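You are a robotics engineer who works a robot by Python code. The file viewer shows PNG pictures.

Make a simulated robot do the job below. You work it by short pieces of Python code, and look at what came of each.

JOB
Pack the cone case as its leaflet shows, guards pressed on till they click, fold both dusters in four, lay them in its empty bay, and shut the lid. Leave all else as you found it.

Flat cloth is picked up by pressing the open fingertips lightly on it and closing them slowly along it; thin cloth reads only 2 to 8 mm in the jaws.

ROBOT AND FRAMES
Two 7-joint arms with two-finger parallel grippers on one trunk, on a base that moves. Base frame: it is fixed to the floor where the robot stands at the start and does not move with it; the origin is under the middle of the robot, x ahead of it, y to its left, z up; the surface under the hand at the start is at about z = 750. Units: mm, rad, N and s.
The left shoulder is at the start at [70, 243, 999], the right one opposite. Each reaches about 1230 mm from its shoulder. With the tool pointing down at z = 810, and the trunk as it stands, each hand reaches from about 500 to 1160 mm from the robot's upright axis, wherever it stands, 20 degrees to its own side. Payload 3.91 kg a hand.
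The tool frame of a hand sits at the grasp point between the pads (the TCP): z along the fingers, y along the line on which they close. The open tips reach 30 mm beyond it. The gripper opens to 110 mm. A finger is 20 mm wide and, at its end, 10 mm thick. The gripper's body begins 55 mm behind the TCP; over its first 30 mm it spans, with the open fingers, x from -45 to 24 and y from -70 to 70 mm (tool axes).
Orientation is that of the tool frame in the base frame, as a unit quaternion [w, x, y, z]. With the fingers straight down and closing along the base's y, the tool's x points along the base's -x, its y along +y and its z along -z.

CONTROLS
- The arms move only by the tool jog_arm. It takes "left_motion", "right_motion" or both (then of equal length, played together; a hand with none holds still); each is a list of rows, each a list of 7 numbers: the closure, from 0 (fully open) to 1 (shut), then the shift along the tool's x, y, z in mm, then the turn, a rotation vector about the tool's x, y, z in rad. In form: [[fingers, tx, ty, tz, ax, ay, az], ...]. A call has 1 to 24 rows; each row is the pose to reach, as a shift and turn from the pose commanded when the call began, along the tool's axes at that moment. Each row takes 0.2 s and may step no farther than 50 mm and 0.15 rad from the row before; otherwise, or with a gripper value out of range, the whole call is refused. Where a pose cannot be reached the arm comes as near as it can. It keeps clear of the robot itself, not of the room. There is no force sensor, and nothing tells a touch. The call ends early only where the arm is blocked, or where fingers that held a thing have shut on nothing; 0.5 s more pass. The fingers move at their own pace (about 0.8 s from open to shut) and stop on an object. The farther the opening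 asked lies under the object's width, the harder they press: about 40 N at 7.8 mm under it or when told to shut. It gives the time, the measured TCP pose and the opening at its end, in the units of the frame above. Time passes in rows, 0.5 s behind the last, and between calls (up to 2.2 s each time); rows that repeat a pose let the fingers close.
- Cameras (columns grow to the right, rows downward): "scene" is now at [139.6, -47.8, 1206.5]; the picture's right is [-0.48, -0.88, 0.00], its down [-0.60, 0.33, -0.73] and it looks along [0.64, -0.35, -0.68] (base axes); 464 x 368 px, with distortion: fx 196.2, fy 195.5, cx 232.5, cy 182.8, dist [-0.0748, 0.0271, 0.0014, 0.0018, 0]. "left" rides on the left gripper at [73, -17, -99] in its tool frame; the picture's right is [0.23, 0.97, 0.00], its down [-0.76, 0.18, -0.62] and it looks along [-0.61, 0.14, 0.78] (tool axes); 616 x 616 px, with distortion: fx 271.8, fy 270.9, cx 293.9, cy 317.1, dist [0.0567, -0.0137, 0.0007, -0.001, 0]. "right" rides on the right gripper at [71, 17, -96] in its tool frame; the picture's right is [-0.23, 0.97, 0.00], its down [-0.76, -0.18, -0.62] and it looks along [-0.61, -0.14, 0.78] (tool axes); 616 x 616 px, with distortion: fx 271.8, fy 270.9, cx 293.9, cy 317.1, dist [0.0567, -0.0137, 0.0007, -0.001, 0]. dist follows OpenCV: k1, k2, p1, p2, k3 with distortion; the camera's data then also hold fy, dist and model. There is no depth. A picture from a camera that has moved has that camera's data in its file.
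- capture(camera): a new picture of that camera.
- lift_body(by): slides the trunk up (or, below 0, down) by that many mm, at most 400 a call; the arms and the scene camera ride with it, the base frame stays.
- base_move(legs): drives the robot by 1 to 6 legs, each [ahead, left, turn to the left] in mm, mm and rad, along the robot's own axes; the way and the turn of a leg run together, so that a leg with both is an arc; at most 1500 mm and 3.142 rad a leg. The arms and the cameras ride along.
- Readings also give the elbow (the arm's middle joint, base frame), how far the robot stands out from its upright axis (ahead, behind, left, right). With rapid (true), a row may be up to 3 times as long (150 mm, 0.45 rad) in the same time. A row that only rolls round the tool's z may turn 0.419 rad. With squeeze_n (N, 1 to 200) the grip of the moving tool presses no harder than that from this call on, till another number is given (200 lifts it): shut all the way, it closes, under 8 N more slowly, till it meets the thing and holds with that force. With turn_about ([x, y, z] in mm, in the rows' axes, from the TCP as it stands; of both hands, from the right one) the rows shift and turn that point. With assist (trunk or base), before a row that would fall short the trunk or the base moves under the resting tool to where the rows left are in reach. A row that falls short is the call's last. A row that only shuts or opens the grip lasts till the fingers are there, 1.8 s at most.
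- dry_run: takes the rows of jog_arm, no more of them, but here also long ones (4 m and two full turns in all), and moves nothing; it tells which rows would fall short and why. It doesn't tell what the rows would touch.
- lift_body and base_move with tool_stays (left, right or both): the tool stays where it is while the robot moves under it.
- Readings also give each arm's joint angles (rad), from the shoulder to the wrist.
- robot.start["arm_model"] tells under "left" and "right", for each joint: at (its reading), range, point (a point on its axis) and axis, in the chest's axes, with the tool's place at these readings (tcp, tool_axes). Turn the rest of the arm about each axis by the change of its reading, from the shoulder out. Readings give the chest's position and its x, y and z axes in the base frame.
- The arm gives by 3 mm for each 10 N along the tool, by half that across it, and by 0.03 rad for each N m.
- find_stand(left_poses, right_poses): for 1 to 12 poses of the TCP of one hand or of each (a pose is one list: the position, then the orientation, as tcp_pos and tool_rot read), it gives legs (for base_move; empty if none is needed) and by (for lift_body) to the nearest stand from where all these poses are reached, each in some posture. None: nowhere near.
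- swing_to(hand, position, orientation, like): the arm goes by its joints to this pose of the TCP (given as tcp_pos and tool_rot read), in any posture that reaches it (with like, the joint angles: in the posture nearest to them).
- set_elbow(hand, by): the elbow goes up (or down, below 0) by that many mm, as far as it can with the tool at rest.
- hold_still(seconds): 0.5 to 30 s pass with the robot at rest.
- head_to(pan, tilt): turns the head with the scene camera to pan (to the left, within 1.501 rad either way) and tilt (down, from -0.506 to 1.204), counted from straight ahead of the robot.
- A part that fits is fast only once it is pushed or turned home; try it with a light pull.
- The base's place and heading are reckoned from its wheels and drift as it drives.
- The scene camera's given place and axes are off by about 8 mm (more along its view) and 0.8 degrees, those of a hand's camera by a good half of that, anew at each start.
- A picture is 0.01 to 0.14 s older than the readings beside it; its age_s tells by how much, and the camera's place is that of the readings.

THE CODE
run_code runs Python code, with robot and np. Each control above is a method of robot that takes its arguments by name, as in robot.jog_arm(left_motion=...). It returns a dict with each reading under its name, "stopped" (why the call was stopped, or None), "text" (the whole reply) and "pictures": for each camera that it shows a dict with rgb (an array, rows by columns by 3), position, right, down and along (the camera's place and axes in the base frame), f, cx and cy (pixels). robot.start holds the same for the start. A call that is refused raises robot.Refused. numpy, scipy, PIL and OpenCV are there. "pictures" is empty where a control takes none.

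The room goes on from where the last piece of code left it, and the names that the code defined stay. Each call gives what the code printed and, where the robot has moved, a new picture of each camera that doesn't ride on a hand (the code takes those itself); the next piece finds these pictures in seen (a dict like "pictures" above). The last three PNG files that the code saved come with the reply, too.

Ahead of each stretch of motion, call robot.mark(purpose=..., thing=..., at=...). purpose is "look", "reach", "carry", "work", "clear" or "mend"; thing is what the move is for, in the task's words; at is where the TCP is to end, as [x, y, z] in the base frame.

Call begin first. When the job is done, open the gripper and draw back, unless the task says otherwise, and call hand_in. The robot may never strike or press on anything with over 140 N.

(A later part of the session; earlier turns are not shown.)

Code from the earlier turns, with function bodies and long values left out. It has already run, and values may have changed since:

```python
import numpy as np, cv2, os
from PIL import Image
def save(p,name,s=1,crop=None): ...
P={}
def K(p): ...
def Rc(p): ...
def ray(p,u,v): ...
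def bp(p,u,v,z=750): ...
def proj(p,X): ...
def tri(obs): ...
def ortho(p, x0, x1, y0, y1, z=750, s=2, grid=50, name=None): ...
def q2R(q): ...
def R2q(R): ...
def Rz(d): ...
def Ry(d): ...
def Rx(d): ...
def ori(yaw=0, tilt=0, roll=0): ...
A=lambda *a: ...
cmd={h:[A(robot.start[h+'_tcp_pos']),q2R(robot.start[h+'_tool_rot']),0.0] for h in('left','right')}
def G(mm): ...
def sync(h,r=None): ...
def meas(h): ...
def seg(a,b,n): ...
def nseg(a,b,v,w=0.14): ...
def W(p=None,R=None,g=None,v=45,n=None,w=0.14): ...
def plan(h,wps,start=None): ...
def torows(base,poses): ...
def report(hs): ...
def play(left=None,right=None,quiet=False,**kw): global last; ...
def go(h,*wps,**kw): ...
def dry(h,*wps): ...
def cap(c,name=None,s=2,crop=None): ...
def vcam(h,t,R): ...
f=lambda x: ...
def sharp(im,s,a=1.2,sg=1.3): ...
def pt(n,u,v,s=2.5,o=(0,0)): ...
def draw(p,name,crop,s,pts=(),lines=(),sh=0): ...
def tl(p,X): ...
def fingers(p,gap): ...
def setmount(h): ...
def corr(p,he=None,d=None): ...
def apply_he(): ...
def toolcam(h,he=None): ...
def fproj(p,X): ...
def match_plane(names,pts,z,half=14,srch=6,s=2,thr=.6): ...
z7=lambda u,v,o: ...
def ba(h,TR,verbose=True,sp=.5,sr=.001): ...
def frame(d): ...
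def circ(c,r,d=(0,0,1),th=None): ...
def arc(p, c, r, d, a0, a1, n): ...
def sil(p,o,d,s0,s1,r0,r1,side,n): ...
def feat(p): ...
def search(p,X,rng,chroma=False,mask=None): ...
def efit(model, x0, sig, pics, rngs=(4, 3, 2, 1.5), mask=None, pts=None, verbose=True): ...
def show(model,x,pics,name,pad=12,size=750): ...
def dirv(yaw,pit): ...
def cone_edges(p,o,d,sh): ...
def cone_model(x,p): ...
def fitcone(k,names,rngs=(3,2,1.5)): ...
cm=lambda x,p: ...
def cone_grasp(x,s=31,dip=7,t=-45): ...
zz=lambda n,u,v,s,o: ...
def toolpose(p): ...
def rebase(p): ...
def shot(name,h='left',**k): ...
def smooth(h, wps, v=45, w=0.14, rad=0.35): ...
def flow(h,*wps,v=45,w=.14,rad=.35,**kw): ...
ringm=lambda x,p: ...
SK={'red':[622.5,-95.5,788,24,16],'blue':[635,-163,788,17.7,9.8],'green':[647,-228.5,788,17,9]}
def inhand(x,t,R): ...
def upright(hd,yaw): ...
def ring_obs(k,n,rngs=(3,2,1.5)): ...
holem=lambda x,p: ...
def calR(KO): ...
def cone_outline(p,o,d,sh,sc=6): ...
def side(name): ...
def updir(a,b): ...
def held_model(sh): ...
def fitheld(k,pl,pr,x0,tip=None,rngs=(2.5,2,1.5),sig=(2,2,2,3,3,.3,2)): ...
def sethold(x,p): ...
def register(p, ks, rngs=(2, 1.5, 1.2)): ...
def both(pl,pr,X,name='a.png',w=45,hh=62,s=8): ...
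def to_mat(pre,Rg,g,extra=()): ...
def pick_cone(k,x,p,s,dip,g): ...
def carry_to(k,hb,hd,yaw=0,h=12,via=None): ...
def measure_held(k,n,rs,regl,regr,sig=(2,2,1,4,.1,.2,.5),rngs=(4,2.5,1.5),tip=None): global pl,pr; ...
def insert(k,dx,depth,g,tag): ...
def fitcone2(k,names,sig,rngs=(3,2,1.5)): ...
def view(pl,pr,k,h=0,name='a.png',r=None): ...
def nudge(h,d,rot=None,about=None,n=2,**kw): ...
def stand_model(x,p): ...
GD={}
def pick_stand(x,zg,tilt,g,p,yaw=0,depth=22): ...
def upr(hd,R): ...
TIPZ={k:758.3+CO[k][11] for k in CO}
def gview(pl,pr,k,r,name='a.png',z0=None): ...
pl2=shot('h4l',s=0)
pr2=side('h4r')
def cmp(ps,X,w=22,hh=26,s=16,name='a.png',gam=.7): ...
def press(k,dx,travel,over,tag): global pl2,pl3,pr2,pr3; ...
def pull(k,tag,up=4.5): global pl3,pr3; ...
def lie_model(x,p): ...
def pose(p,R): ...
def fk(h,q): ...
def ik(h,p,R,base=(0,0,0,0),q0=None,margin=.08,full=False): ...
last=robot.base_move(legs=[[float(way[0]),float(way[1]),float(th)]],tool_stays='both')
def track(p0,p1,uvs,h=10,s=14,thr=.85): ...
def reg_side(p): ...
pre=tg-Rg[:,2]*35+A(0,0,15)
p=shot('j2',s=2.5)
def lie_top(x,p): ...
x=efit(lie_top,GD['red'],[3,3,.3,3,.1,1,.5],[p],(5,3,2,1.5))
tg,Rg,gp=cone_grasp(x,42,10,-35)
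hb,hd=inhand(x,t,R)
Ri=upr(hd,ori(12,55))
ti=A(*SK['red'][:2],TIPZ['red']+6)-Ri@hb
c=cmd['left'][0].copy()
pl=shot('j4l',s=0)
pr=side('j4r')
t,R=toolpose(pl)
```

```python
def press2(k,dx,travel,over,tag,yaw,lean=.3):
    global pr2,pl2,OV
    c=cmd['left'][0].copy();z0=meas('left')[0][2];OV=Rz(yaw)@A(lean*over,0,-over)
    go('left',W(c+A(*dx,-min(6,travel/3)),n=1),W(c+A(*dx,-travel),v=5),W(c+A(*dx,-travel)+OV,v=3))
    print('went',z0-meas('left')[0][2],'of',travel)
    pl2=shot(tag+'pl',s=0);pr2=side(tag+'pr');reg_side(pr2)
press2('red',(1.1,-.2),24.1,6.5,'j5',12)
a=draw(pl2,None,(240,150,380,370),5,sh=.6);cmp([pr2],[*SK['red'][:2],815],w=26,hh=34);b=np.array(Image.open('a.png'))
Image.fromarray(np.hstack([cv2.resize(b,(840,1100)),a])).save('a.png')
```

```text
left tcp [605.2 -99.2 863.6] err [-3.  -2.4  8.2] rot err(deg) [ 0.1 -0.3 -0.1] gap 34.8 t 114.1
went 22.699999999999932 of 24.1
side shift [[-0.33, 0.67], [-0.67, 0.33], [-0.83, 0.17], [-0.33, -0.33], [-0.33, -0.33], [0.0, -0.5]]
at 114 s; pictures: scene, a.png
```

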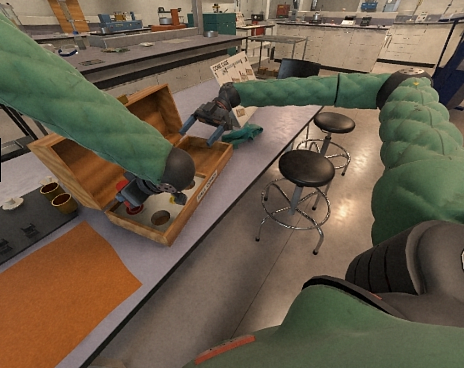

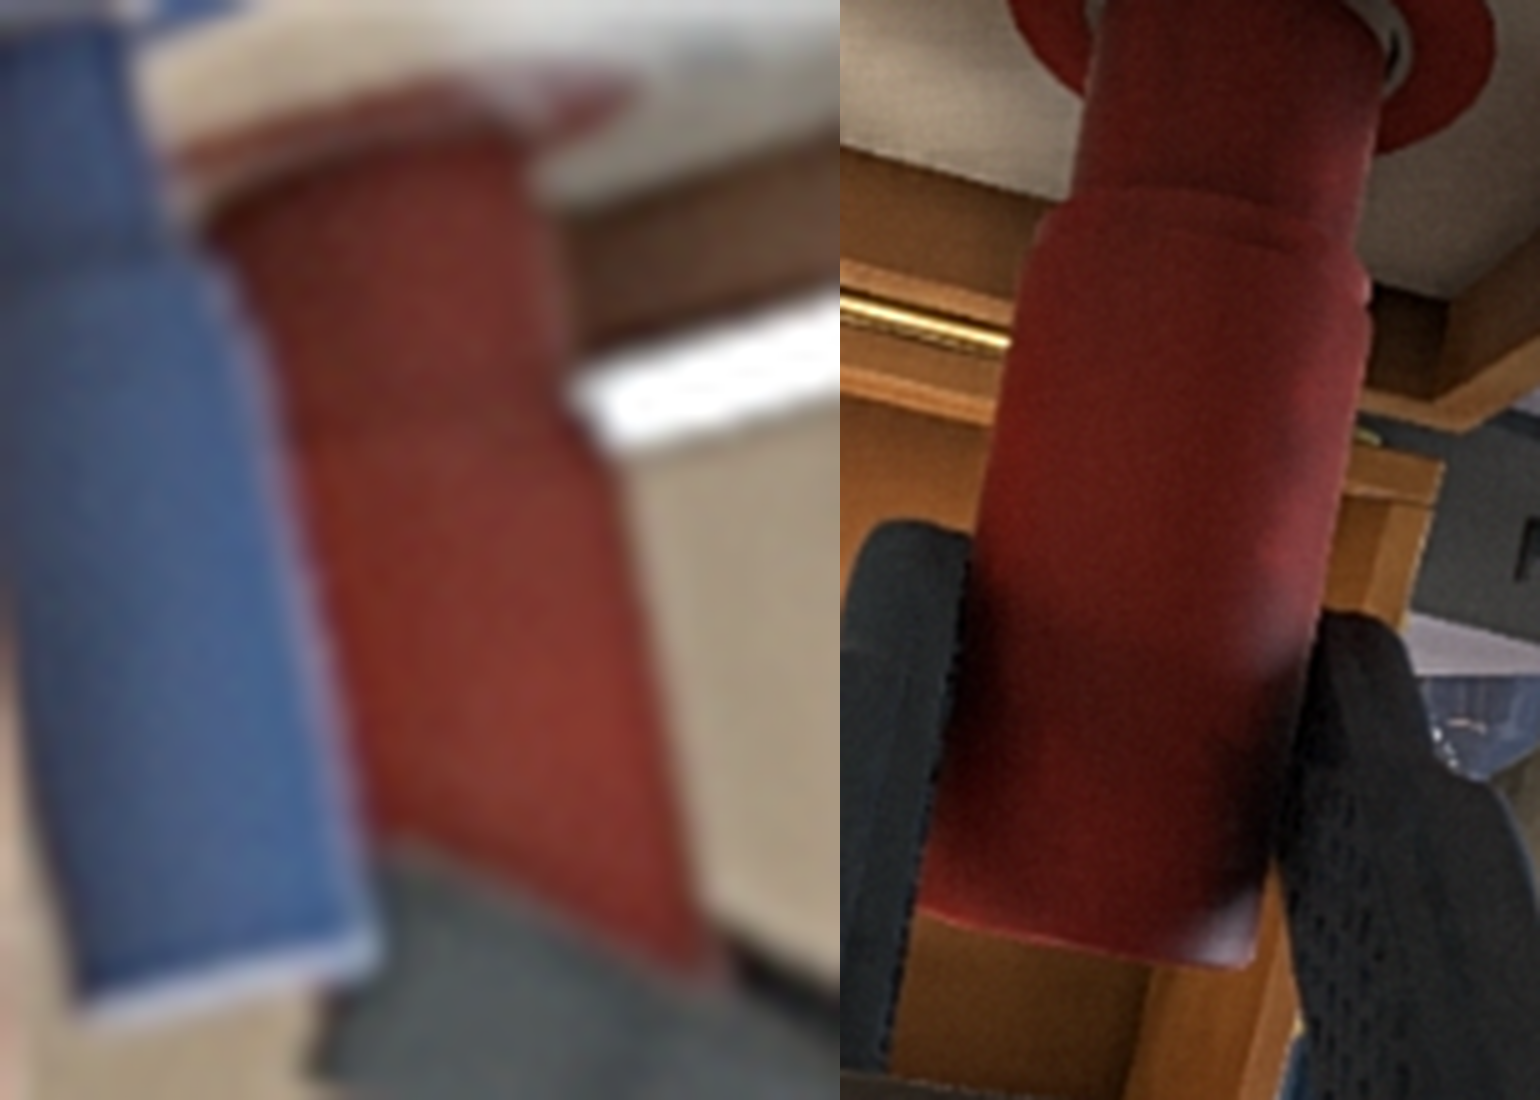

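```python
c=cmd['left'][0].copy()
go('left',W(c-OV+A(0,0,1.4+5),n=4))
pl3=shot('j6l',s=0);pr3=side('j6r');reg_side(pr3)
cmp([pl2,pl3],[*SK['red'][:2],803],w=50,hh=65,s=8)
```

```text
left tcp [606.7 -98.6 867.3] err [ 0.5 -1.4 -1. ] rot err(deg) [ 0.1  0.4 -0.2] gap 34.6 t 115.3
side shift [[0.83, 0.5], [0.33, 0.17], [-0.33, -0.17], [0.17, -0.33], [0.67, -0.5], [1.17, -0.67]]
at 115 s; pictures: scene, a.png
```

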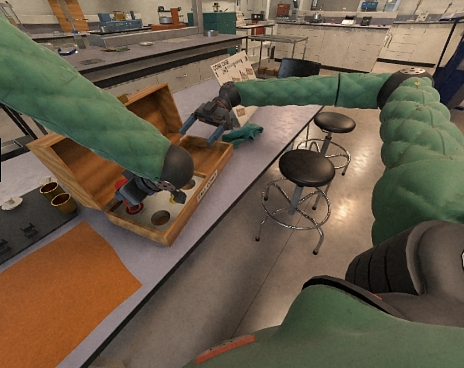

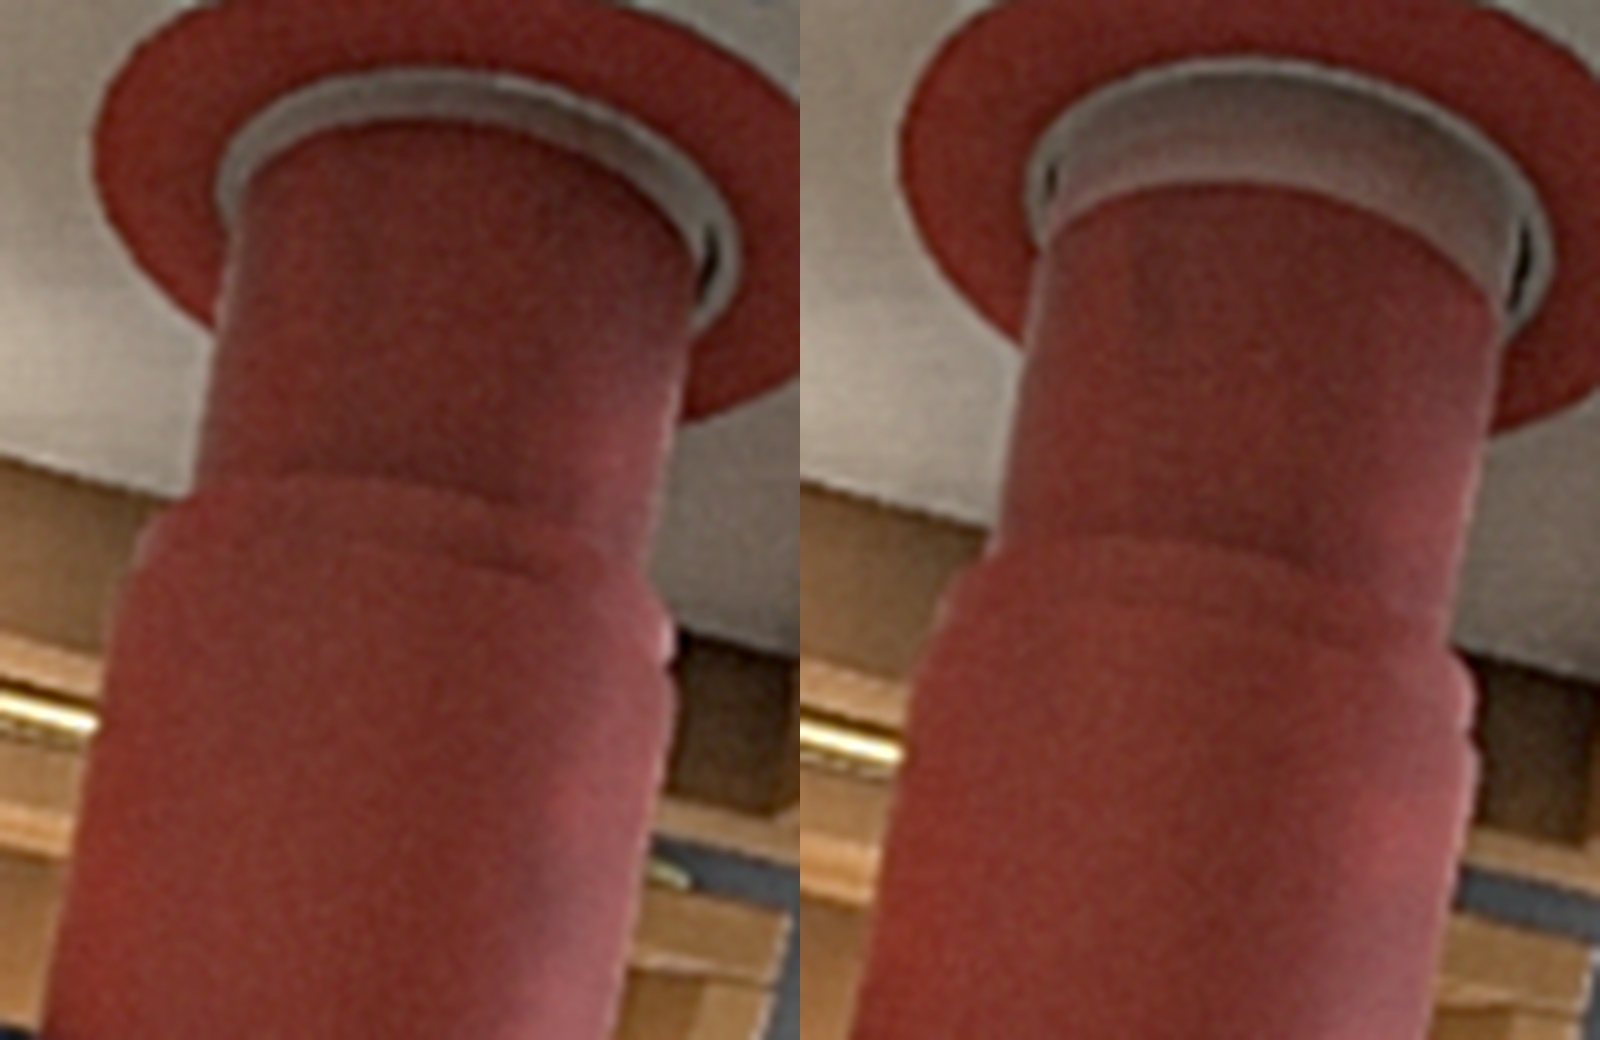

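```python
c=cmd['left'][0].copy()
robot.mark(purpose='clear',thing='red guard',at=(c+A(-15,0,70)).tolist())
go('left',W(c+A(0,0,-4.5),n=2),W(g=G(54),n=2),W(c+A(-10,-2,45),n=2))
y0=GD['yellow'].copy();y0[:2]+=(-1,2.2)
y0=efit(lie_top,y0,[3,3,.3,5,.1,1,.5],[P['j2']],(4,3,2,1.5))
tg,Rg,gp=cone_grasp(y0,17,7,-35);pre=tg-Rg[:,2]*22+A(0,0,12)
robot.mark(purpose='reach',thing='yellow guard',at=tg.tolist())
flow('left',W([592,-95,955],ori(12,35)),W([615,10,955],ori(5,5)),W([750,135,930],ori(0,-12),G(42)),W(pre+A(-40,0,50),Rg),W(pre,Rg))
p=shot('k1',s=0)
x=efit(lie_top,y0,[3,3,.3,5,.1,1,.5],[p],(5,3,2,1.5));draw(p,'a.png',(200,180,400,370),6,lines=[X for X,c in lie_top(x,p)]);
```

```text
left tcp [ 596.4 -100.6  913.2] err [ 0.2 -1.4 -0.1] rot err(deg) [-0.2  0.1 -0.1] gap 53.7 t 117.2
fit [1045.62, 175.34, 759.55, -7.51, 0.01, 19.92, 9.85] n 47 rms 0.48
left tcp [1084.4  168.8  811.6] err [ 0.5 -1.5 -1.3] rot err(deg) [-0.1 -0.  -0.1] gap 43.6 t 121.5
fit [1044.87, 174.85, 759.55, -6.32, 0.01, 20.62, 9.84] n 50 rms 0.53
at 121 s; pictures: scene, a.png
```

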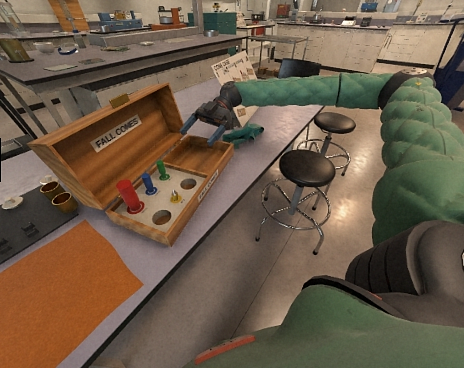

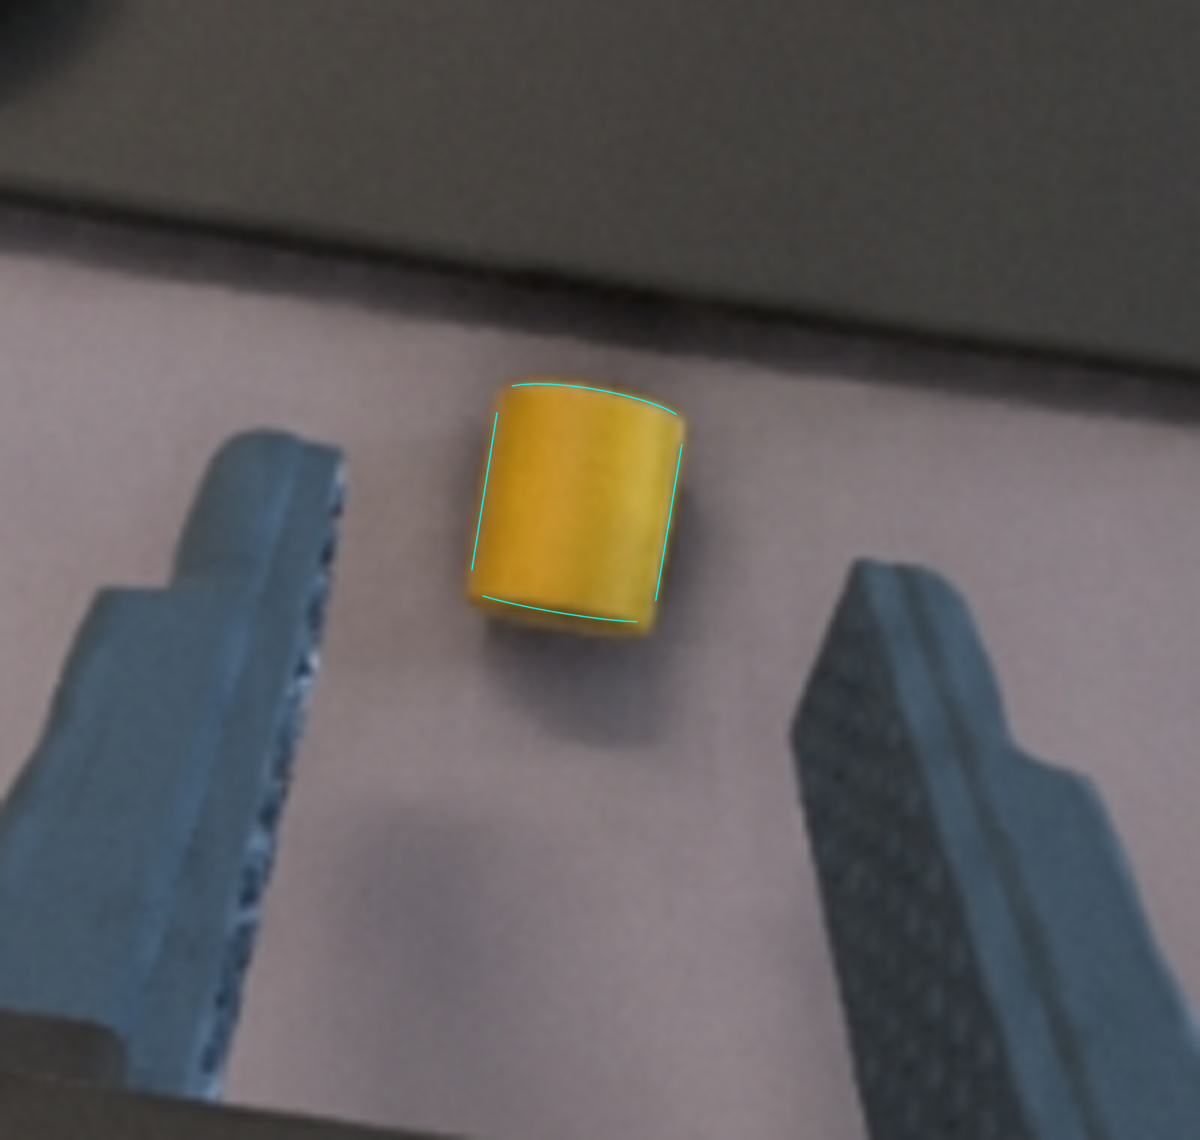

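```python
x[3]=-6.6;GD['yellow']=x;rebase(P['k1'])
tg,Rg,gp=cone_grasp(x,16.5,6.3,-35)
go('left',W(tg,Rg,G(34),n=4),W(n=1),W(g=1.0,n=1),W(n=1))
t,R=meas('left');hb,hd=inhand(x,t,R);hb[1]=0;print(hb,hd)
Ri=upr(hd,ori(10,55));ti=A(*SK['yellow'][:2],TIPZ['yellow']+6)+A(1.5,1.8,0)-Ri@hb;print(ti)
robot.mark(purpose='carry',thing='yellow guard',at=ti.tolist())
flow('left',W(tg+A(0,0,40)),W(tg+A(-60,0,100)),W([740,140,935],ori(0,-12)),W([610,10,950],ori(5,5)),W([555,-130,935],ori(10,25)),W(ti+A(-2,0,35),Ri),W(ti,Ri))
pl=shot('k2l',s=0);pr=side('k2r');register(pl,['yellow'],(5,3,2,1.5));reg_side(pr)
t,R=toolpose(pl);print(t+R@hb,SK['yellow']);gview(pl,pr,'yellow',9.5)
```

```text
left tcp [1070.9  171.9  783.1] err [ 0.7 -0.  -0.5] rot err(deg) [-0.   0.5  0. ] gap 18.9 t 123.6
[ 7.7  0.  34.4] [-0.8 -0.  -0.6]
[ 526.  -183.4  855.2]
left tcp [ 525.7 -184.5  856. ] err [-0.3 -1.1  0.8] rot err(deg) [0.2 0.3 0.2] gap 18.9 t 128.4
reg k2l [1.41, -1.89]
side shift [[0.17, 0.33], [0.17, 0.17], [-0.33, 0.0], [0.0, -0.17], [0.17, -0.17], [0.33, -0.33]]
[ 549.3 -180.1  829.5] [ 547.7 -181.1  784.7   16.3    8.3]
at 128 s; pictures: scene, a.png
```

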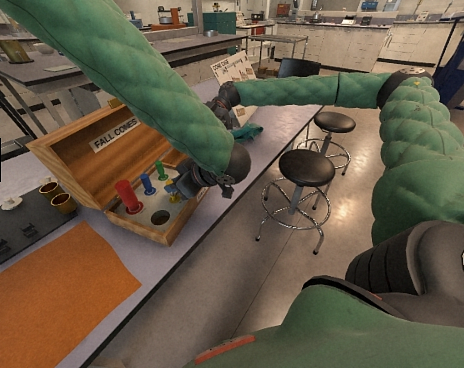

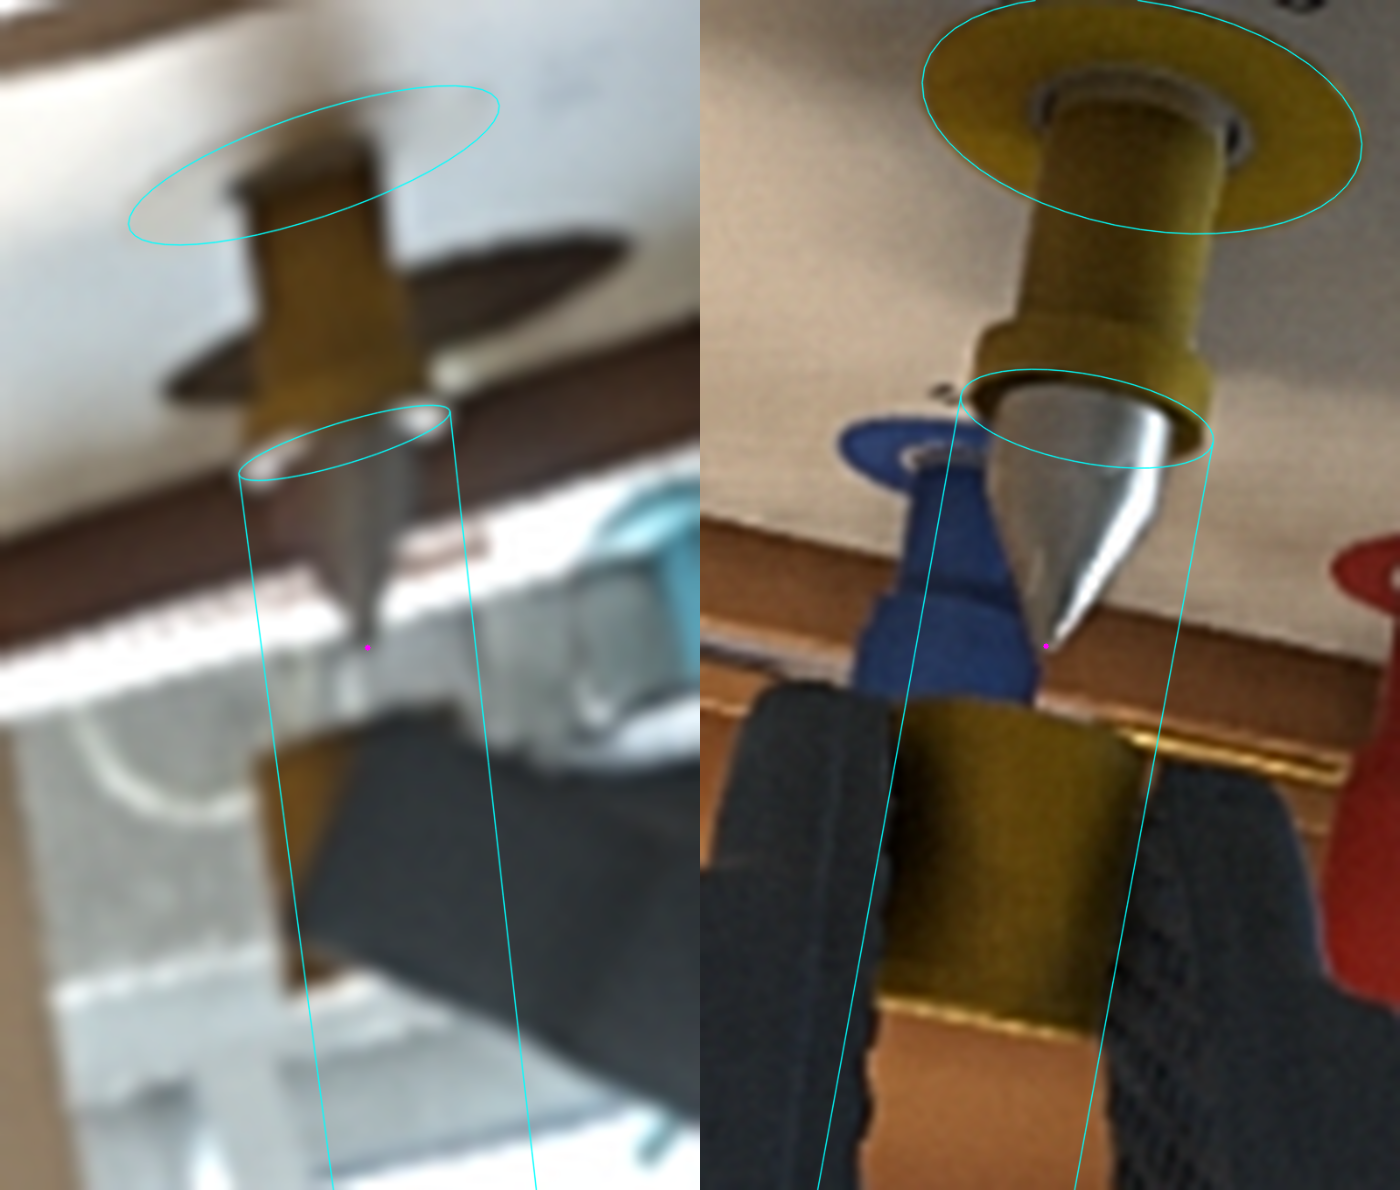

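```python
robot.mark(purpose='work',thing='yellow guard',at=(cmd['left'][0]+A(-1.8,.2,-24)).tolist())
press2('yellow',(-1.8,.2),23.8,6.5,'k3',10)
cmp([pr2,pl2],[*SK['yellow'][:2],806],w=45,hh=55,s=8)
```

```text
left tcp [ 524.1 -184.9  832.2] err [-2.  -2.   7.3] rot err(deg) [ 0.2 -0.3  0.2] gap 18.9 t 130.2
went 23.799999999999955 of 23.8
side shift [[0.0, 0.83], [-0.17, 0.5], [-0.83, 0.0], [-0.17, -0.33], [0.0, -0.33], [0.33, -0.5]]
at 130 s; pictures: scene, a.png
```

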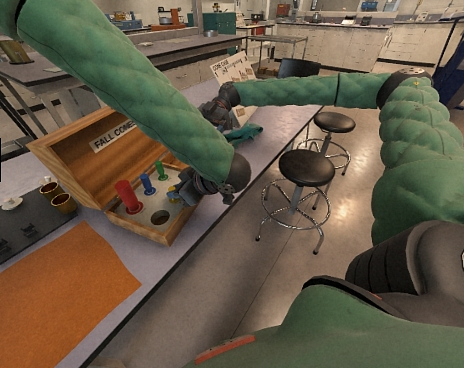

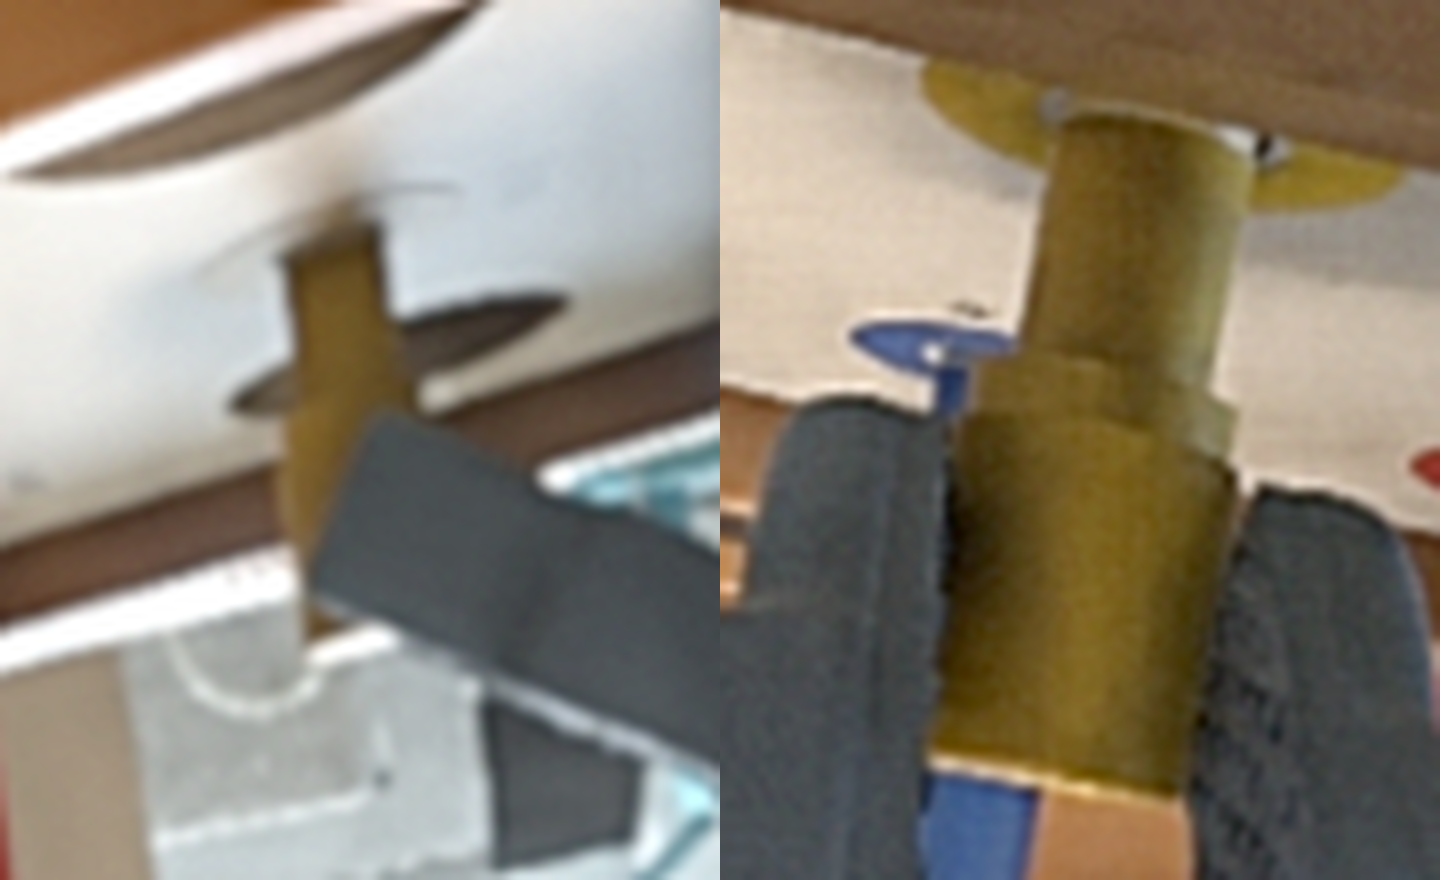

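```python
c=cmd['left'][0].copy()
go('left',W(c-OV+A(0,0,4.5),n=4))
pl3=shot('k4l',s=0);pr3=side('k4r');reg_side(pr3)
cmp([pl2,pl3],[*SK['yellow'][:2],806],w=45,hh=55,s=8)
# cup holes
HL={}
for k,c0,names in(('L',[536,-112.5],['b4','b5']),('R',[560,-249],['b4','b5'])):
    HL[k]=efit(holem,[*c0,784.5,25],[5,5,.01,2],[P[n] for n in names],(10,6,3,2))
ims=[draw(P[n],None,(0,0,616,200),2.4,lines=[circ(HL[k][:3],HL[k][3]) for k in HL]) for n in('b4','b5')]
Image.fromarray(np.vstack(ims)).save('b.png')
# cups
def rim_model(x,p): return [(circ(x[:3],x[3]),False)]
ims=[draw(P[n],None,c,5,sh=.5) for n,c in(('m2',(20,55,170,275)),('b1',(30,130,180,350)))]
Image.fromarray(np.hstack(ims)).save('c.png')
```

```text
left tcp [ 523.9 -184.6  836.8] err [-0.3 -1.4  0.9] rot err(deg) [0.2 0.3 0.2] gap 18.9 t 131.4
side shift [[0.5, 0.5], [0.17, 0.17], [-0.67, 0.0], [0.0, -0.33], [0.33, -0.5], [0.83, -0.67]]
fit [534.75, -112.82, 784.5, 25.78] n 44 rms 0.92
fit [560.32, -249.27, 784.5, 25.47] n 39 rms 0.60
at 131 s; pictures: scene, a.png, b.png, c.png
```

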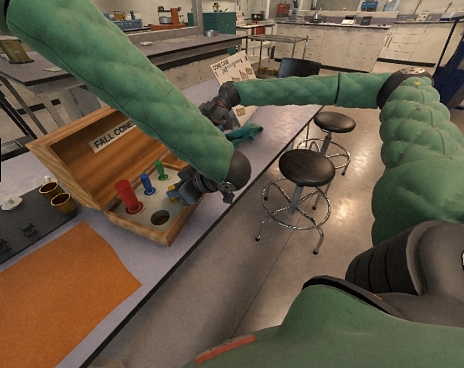

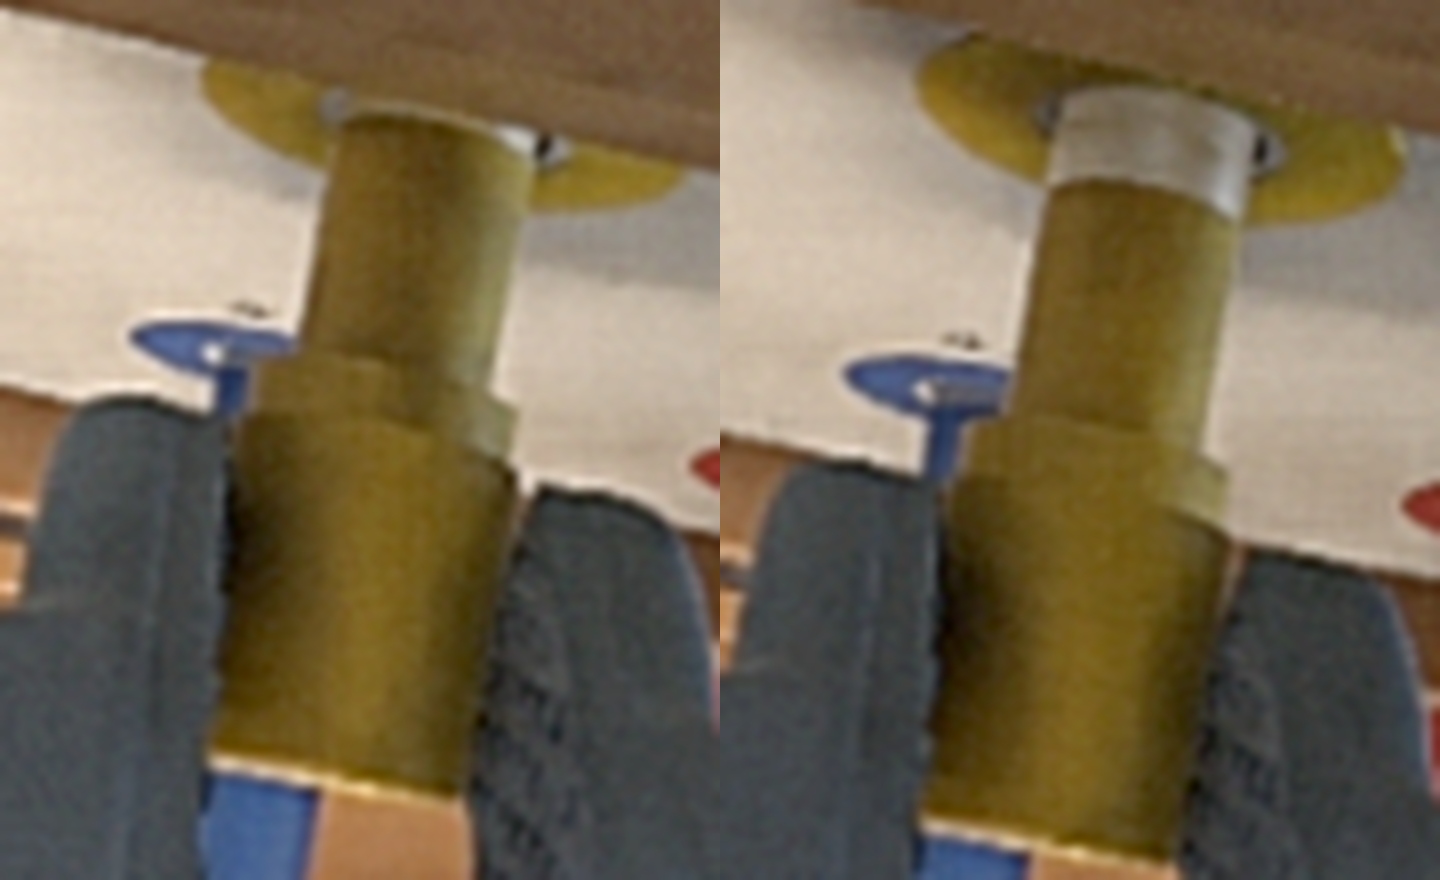

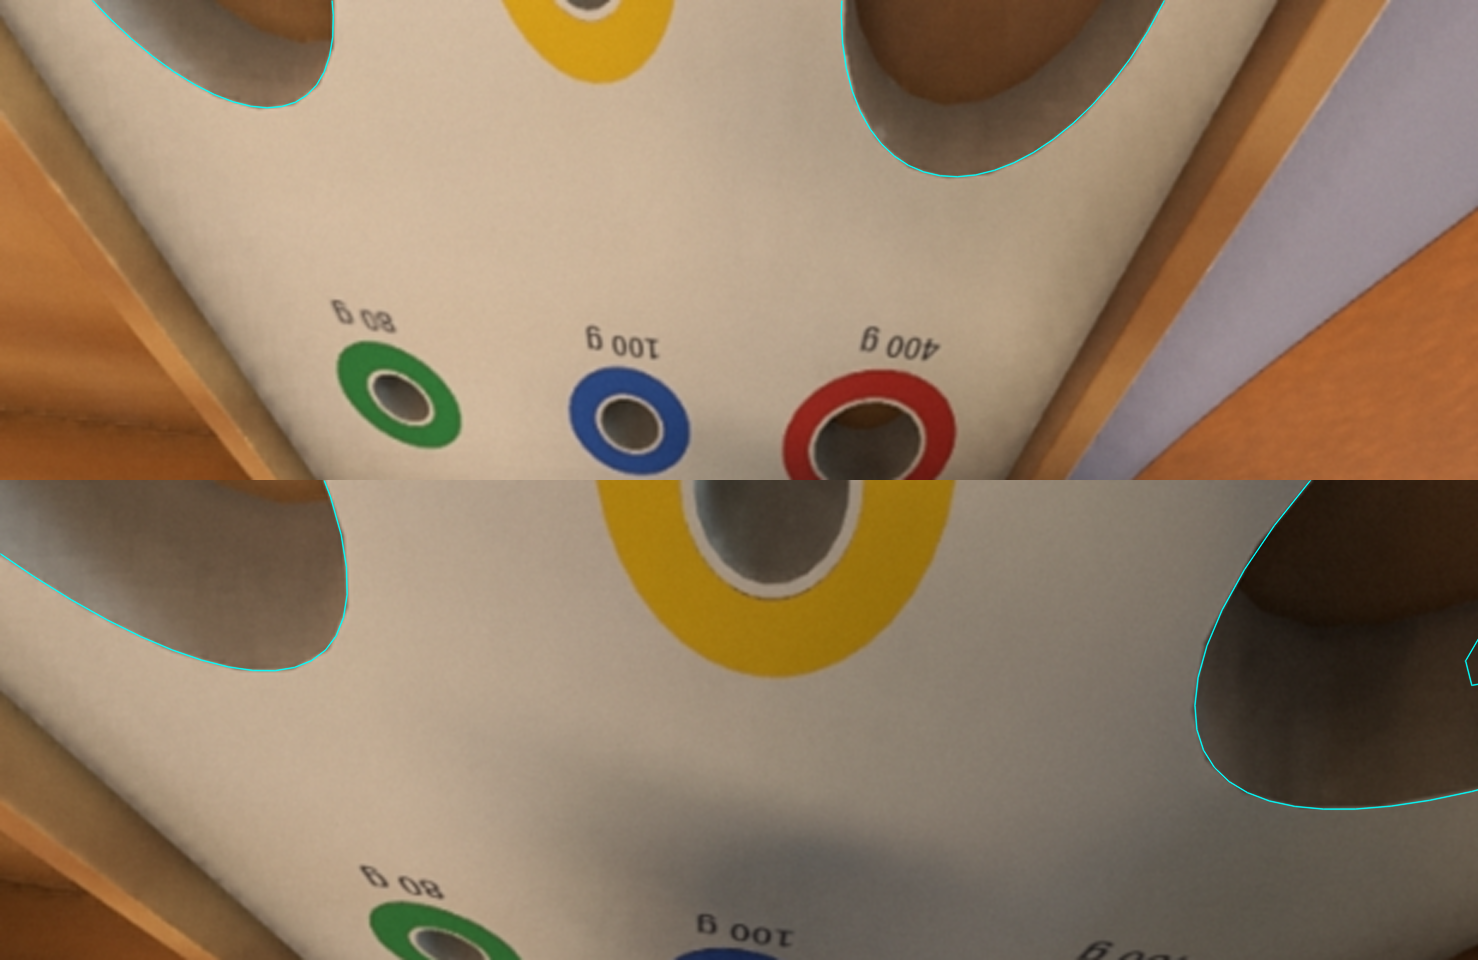

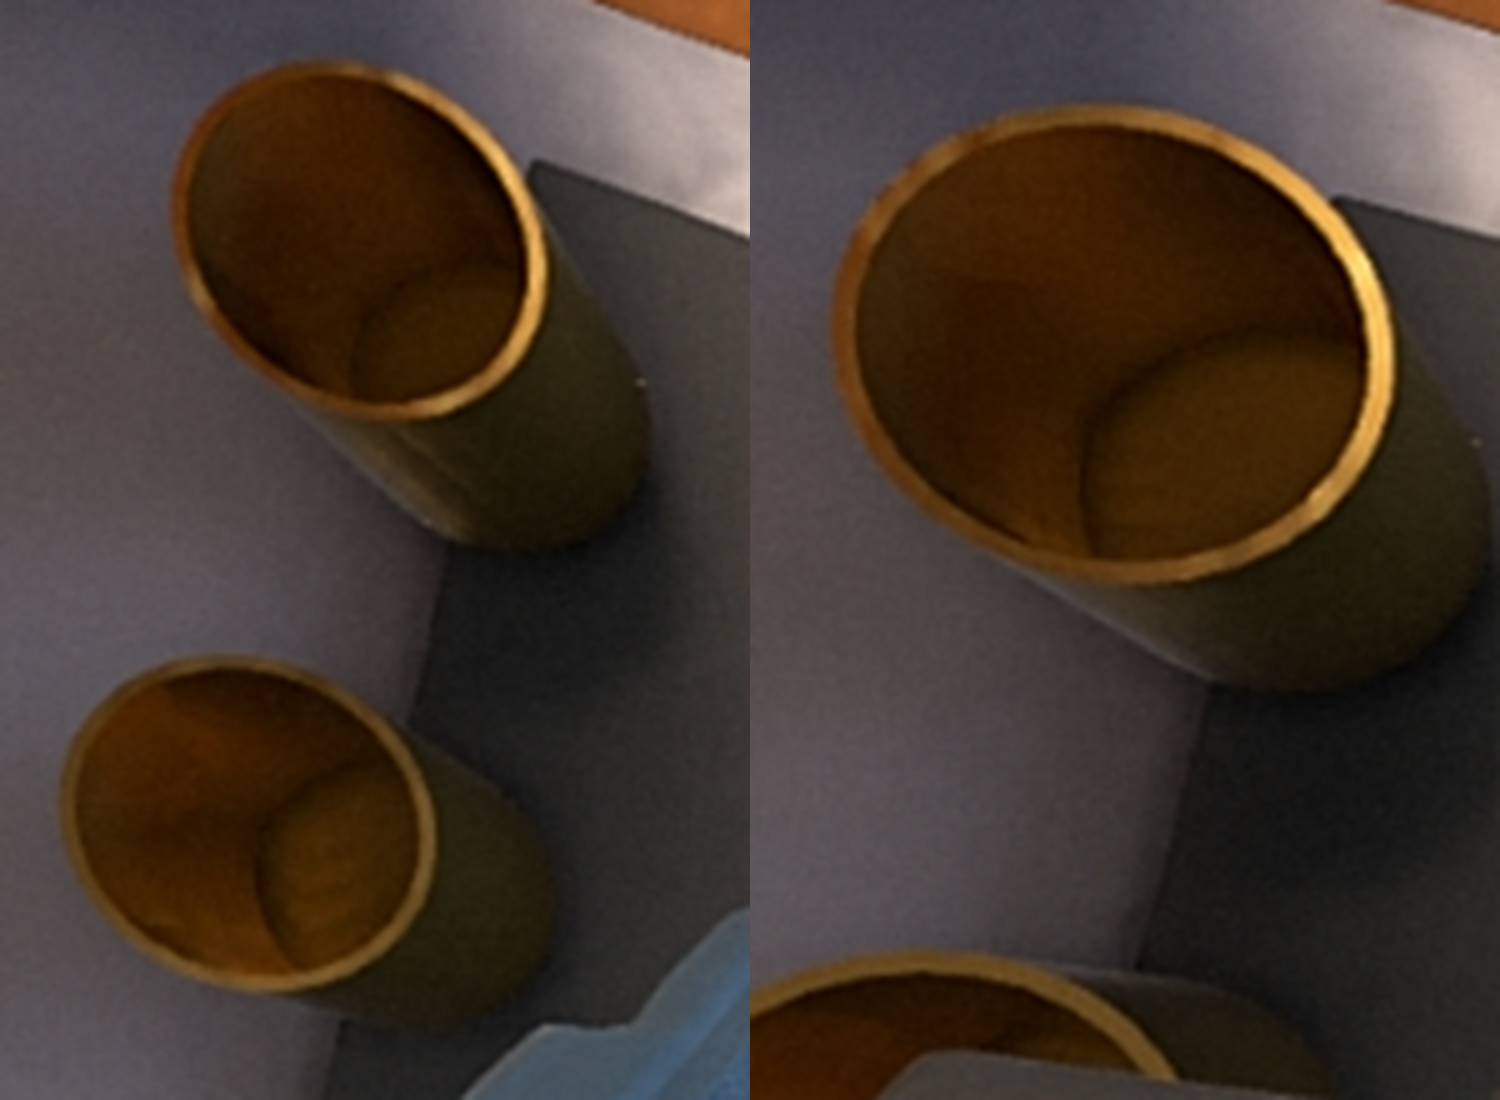

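```python
c=cmd['left'][0].copy()
robot.mark(purpose='clear',thing='yellow guard',at=(c+A(-5,0,45)).tolist())
go('left',W(c+A(0,0,-4.6),n=2),W(g=G(40),n=2),W(c+A(-4,0,45),n=2))
def cup_model(x,p):
    top=A(x[:3]);d=updir(x[3],x[4]);r,ri,H=x[5:8];o=top-d*H
    return [(circ(top,r,d),False),(circ(top,ri,d),False),(arc(p,o,r,d,-70,70,20),False)]
C1=efit(cup_model,[826,7.5,801,0,0,24.3,22.3,45],[3,3,3,3,3,.5,.5,3],[P['m1'],P['m2'],P['b1']],(1.2,1.2,1,1))
show(cup_model,C1,[P['m1'],P['m2'],P['b1']],'a.png',size=500)
C2=efit(cup_model,[913,5,C1[2],0,0,*C1[5:]],[3,3,.3,3,3,.1,.1,.3],[P['m2']],(1.2,1.2,1,1))
show(cup_model,C2,[P['m2'],P['b1'],P['h1']],'b.png',size=500)
print('lid top far corner',tri([pt('m1',244,391),pt('m2',202,63),pt('b1',218,245)]))
print('case back-left top',tri([pt('left0',485,441,2),pt('b4',1005,648),pt('b5',1160,733)]))
print('lid rim low left',tri([pt('left0',485,457,2),pt('b4',1002,667),pt('b5',1155,752)]))
print('lid rim top left',tri([pt('r1',716,586,2),pt('r2',677,797)]))
print('lid rim top right',tri([pt('r1',418,661,2),pt('leaf',616-(42/2.6),400-(263/2.6),1)]))
print('r0',tri([pt('r1',361,326,2),pt('right0',1000,572,2)]),tri([pt('r1',360,337,2),pt('right0',1006,590,2)]))
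```

```text
left tcp [ 520.6 -183.7  882.7] err [ 0.4 -0.5  1.8] rot err(deg) [0.3 0.4 0.2] gap 39.9 t 133.9
fit [826.17, 7.85, 799.99, 0.37, 0.49, 24.78, 22.63, 40.31] n 290 rms 0.66
fit [913.48, 4.79, 800.13, -0.56, -0.22, 24.81, 22.71, 40.58] n 109 rms 0.40
lid top far corner (array([763.8, -17.5, 784. ]), [0.4, 0.9, 0.6])
case back-left top (array([670.7, -36. , 797.6]), [1.2, 0.5, 0.9])
lid rim low left (array([676. , -34. , 802.2]), [0.2, 0.3, 0.1])
lid rim top left (array([714.3, -38.6, 999.4]), [1.1, 1.1])
lid rim top right (array([ 816.7, -428.4, 1000.1]), [3.3, 3.3])
r0 (array([ 746.8, -468.7,  801.2]), [0.0, 0.0]) (array([ 756.2, -464.2,  802.3]), [0.8, 0.8])
at 134 s; pictures: scene, a.png, b.png
```

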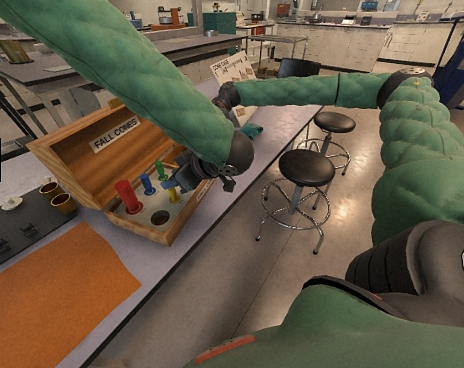

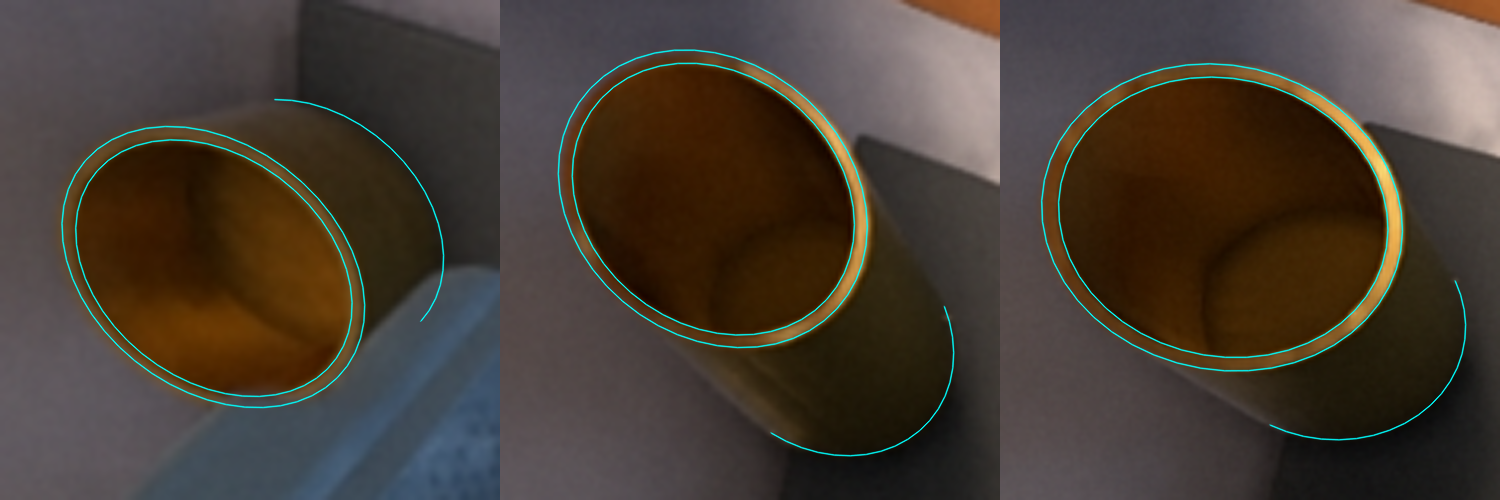

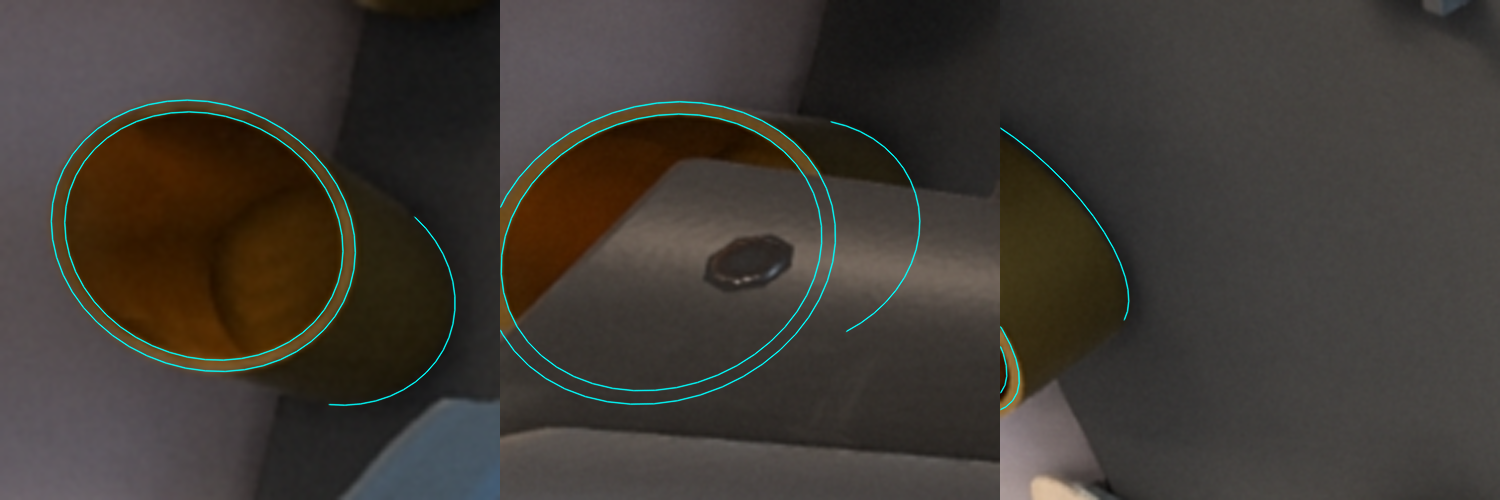

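```python
Rc1=ori(-79,30);DR=A(-1,2.4,0)
def cup_grasp(top,R,dep=11): return A(top)-A(0,0,dep)-R[:,2]*30
tg=cup_grasp(C1[:3]+DR,Rc1);pre=tg-Rc1[:,2]*60;print(tg,pre)
Rp=ori(-35,30)
wp=[W([540,-90,925],ori(0,30),G(76)),W([590,40,935],ori(-25,15)),W([740,120,915],ori(-70,22)),W(pre,Rc1)]
dry('left',*wp,W(tg),W(tg+A(0,60,70)),W([690,110,900],ori(-60,30)),W([560,0,890],ori(-40,30)),W([523,-104,880],Rp),W([523,-104,817],Rp))
dry('left',W([523,-104,900],Rp),W([548,-240,900],Rp),W([548,-240,817],Rp))
```

```text
[822.3  25.  815. ] [816.6  54.4 866.9]
left hand would fall short: row 6, 18, 19, 20, 21, 22, 23, 24 (row 6: joint 4 at its end (1 is at the shoulder); short by 12.0 mm and 0.035 rad; another posture of the arm reaches the last pose; with assist the robot looks for a place from which the rows are in reach)
every row is in reach
at 134 s; pictures: scene
```

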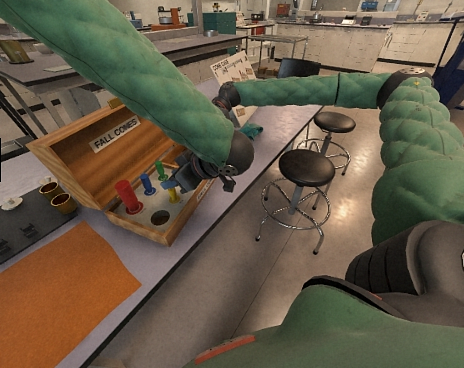

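```python
def drive_to(x,y,hd_,**kw):
    global last
    x0,y0,h0=last['robot x, y, heading'];th=np.radians(hd_)-h0
    d=Rz(-np.degrees(h0+th/2))@A(x-x0,y-y0,0)/(np.sinc(th/2/np.pi))
    last=robot.base_move(legs=[[float(d[0]),float(d[1]),float(th)]],**kw);sync('left');sync('right')
    print(last['stopped'],last['robot x, y, heading']);report(['left','right'])
robot.mark(purpose='reach',thing='first cup',at=tg.tolist())
drive_to(0,0,0,tool_stays='both')
p=shot('n0',s=0);pr=side('n0r');rebase(p)
draw(pr,'a.png',(200,100,420,260),6,lines=[circ(SK[k][:3],SK[k][3]) for k in SK]+[circ(HL[k][:3],HL[k][3]) for k in HL]);
draw(p,'b.png',(0,0,616,400),2,lines=[circ(SK[k][:3],SK[k][3]) for k in SK]+[circ(HL[k][:3],HL[k][3]) for k in HL]);
tg=cup_grasp(C1[:3],Rc1);pre=tg-Rc1[:,2]*60
wp=[W([540,-90,925],ori(0,30),G(76)),W([590,40,935],ori(-25,15)),W([740,120,915],ori(-70,22)),W(pre,Rc1)]
dry('left',*wp,W(tg),W(tg+A(0,60,70)),W([690,110,900],ori(-60,30)),W([560,0,890],ori(-40,30)),W([523,-104,880],Rp),W([523,-104,817],Rp))
```

```text
None [2.7, -0.5, 0.018]
left tcp [ 525.3 -177.9  882.3] err [0. 0. 0.] rot err(deg) [0. 0. 0.] gap 39.9 t 138.8
right tcp [ 604.7 -366.   898.9] err [0. 0. 0.] rot err(deg) [0. 0. 0.] gap 110.0 t 138.8
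every row is in reach
at 139 s; pictures: scene, a.png, b.png
```

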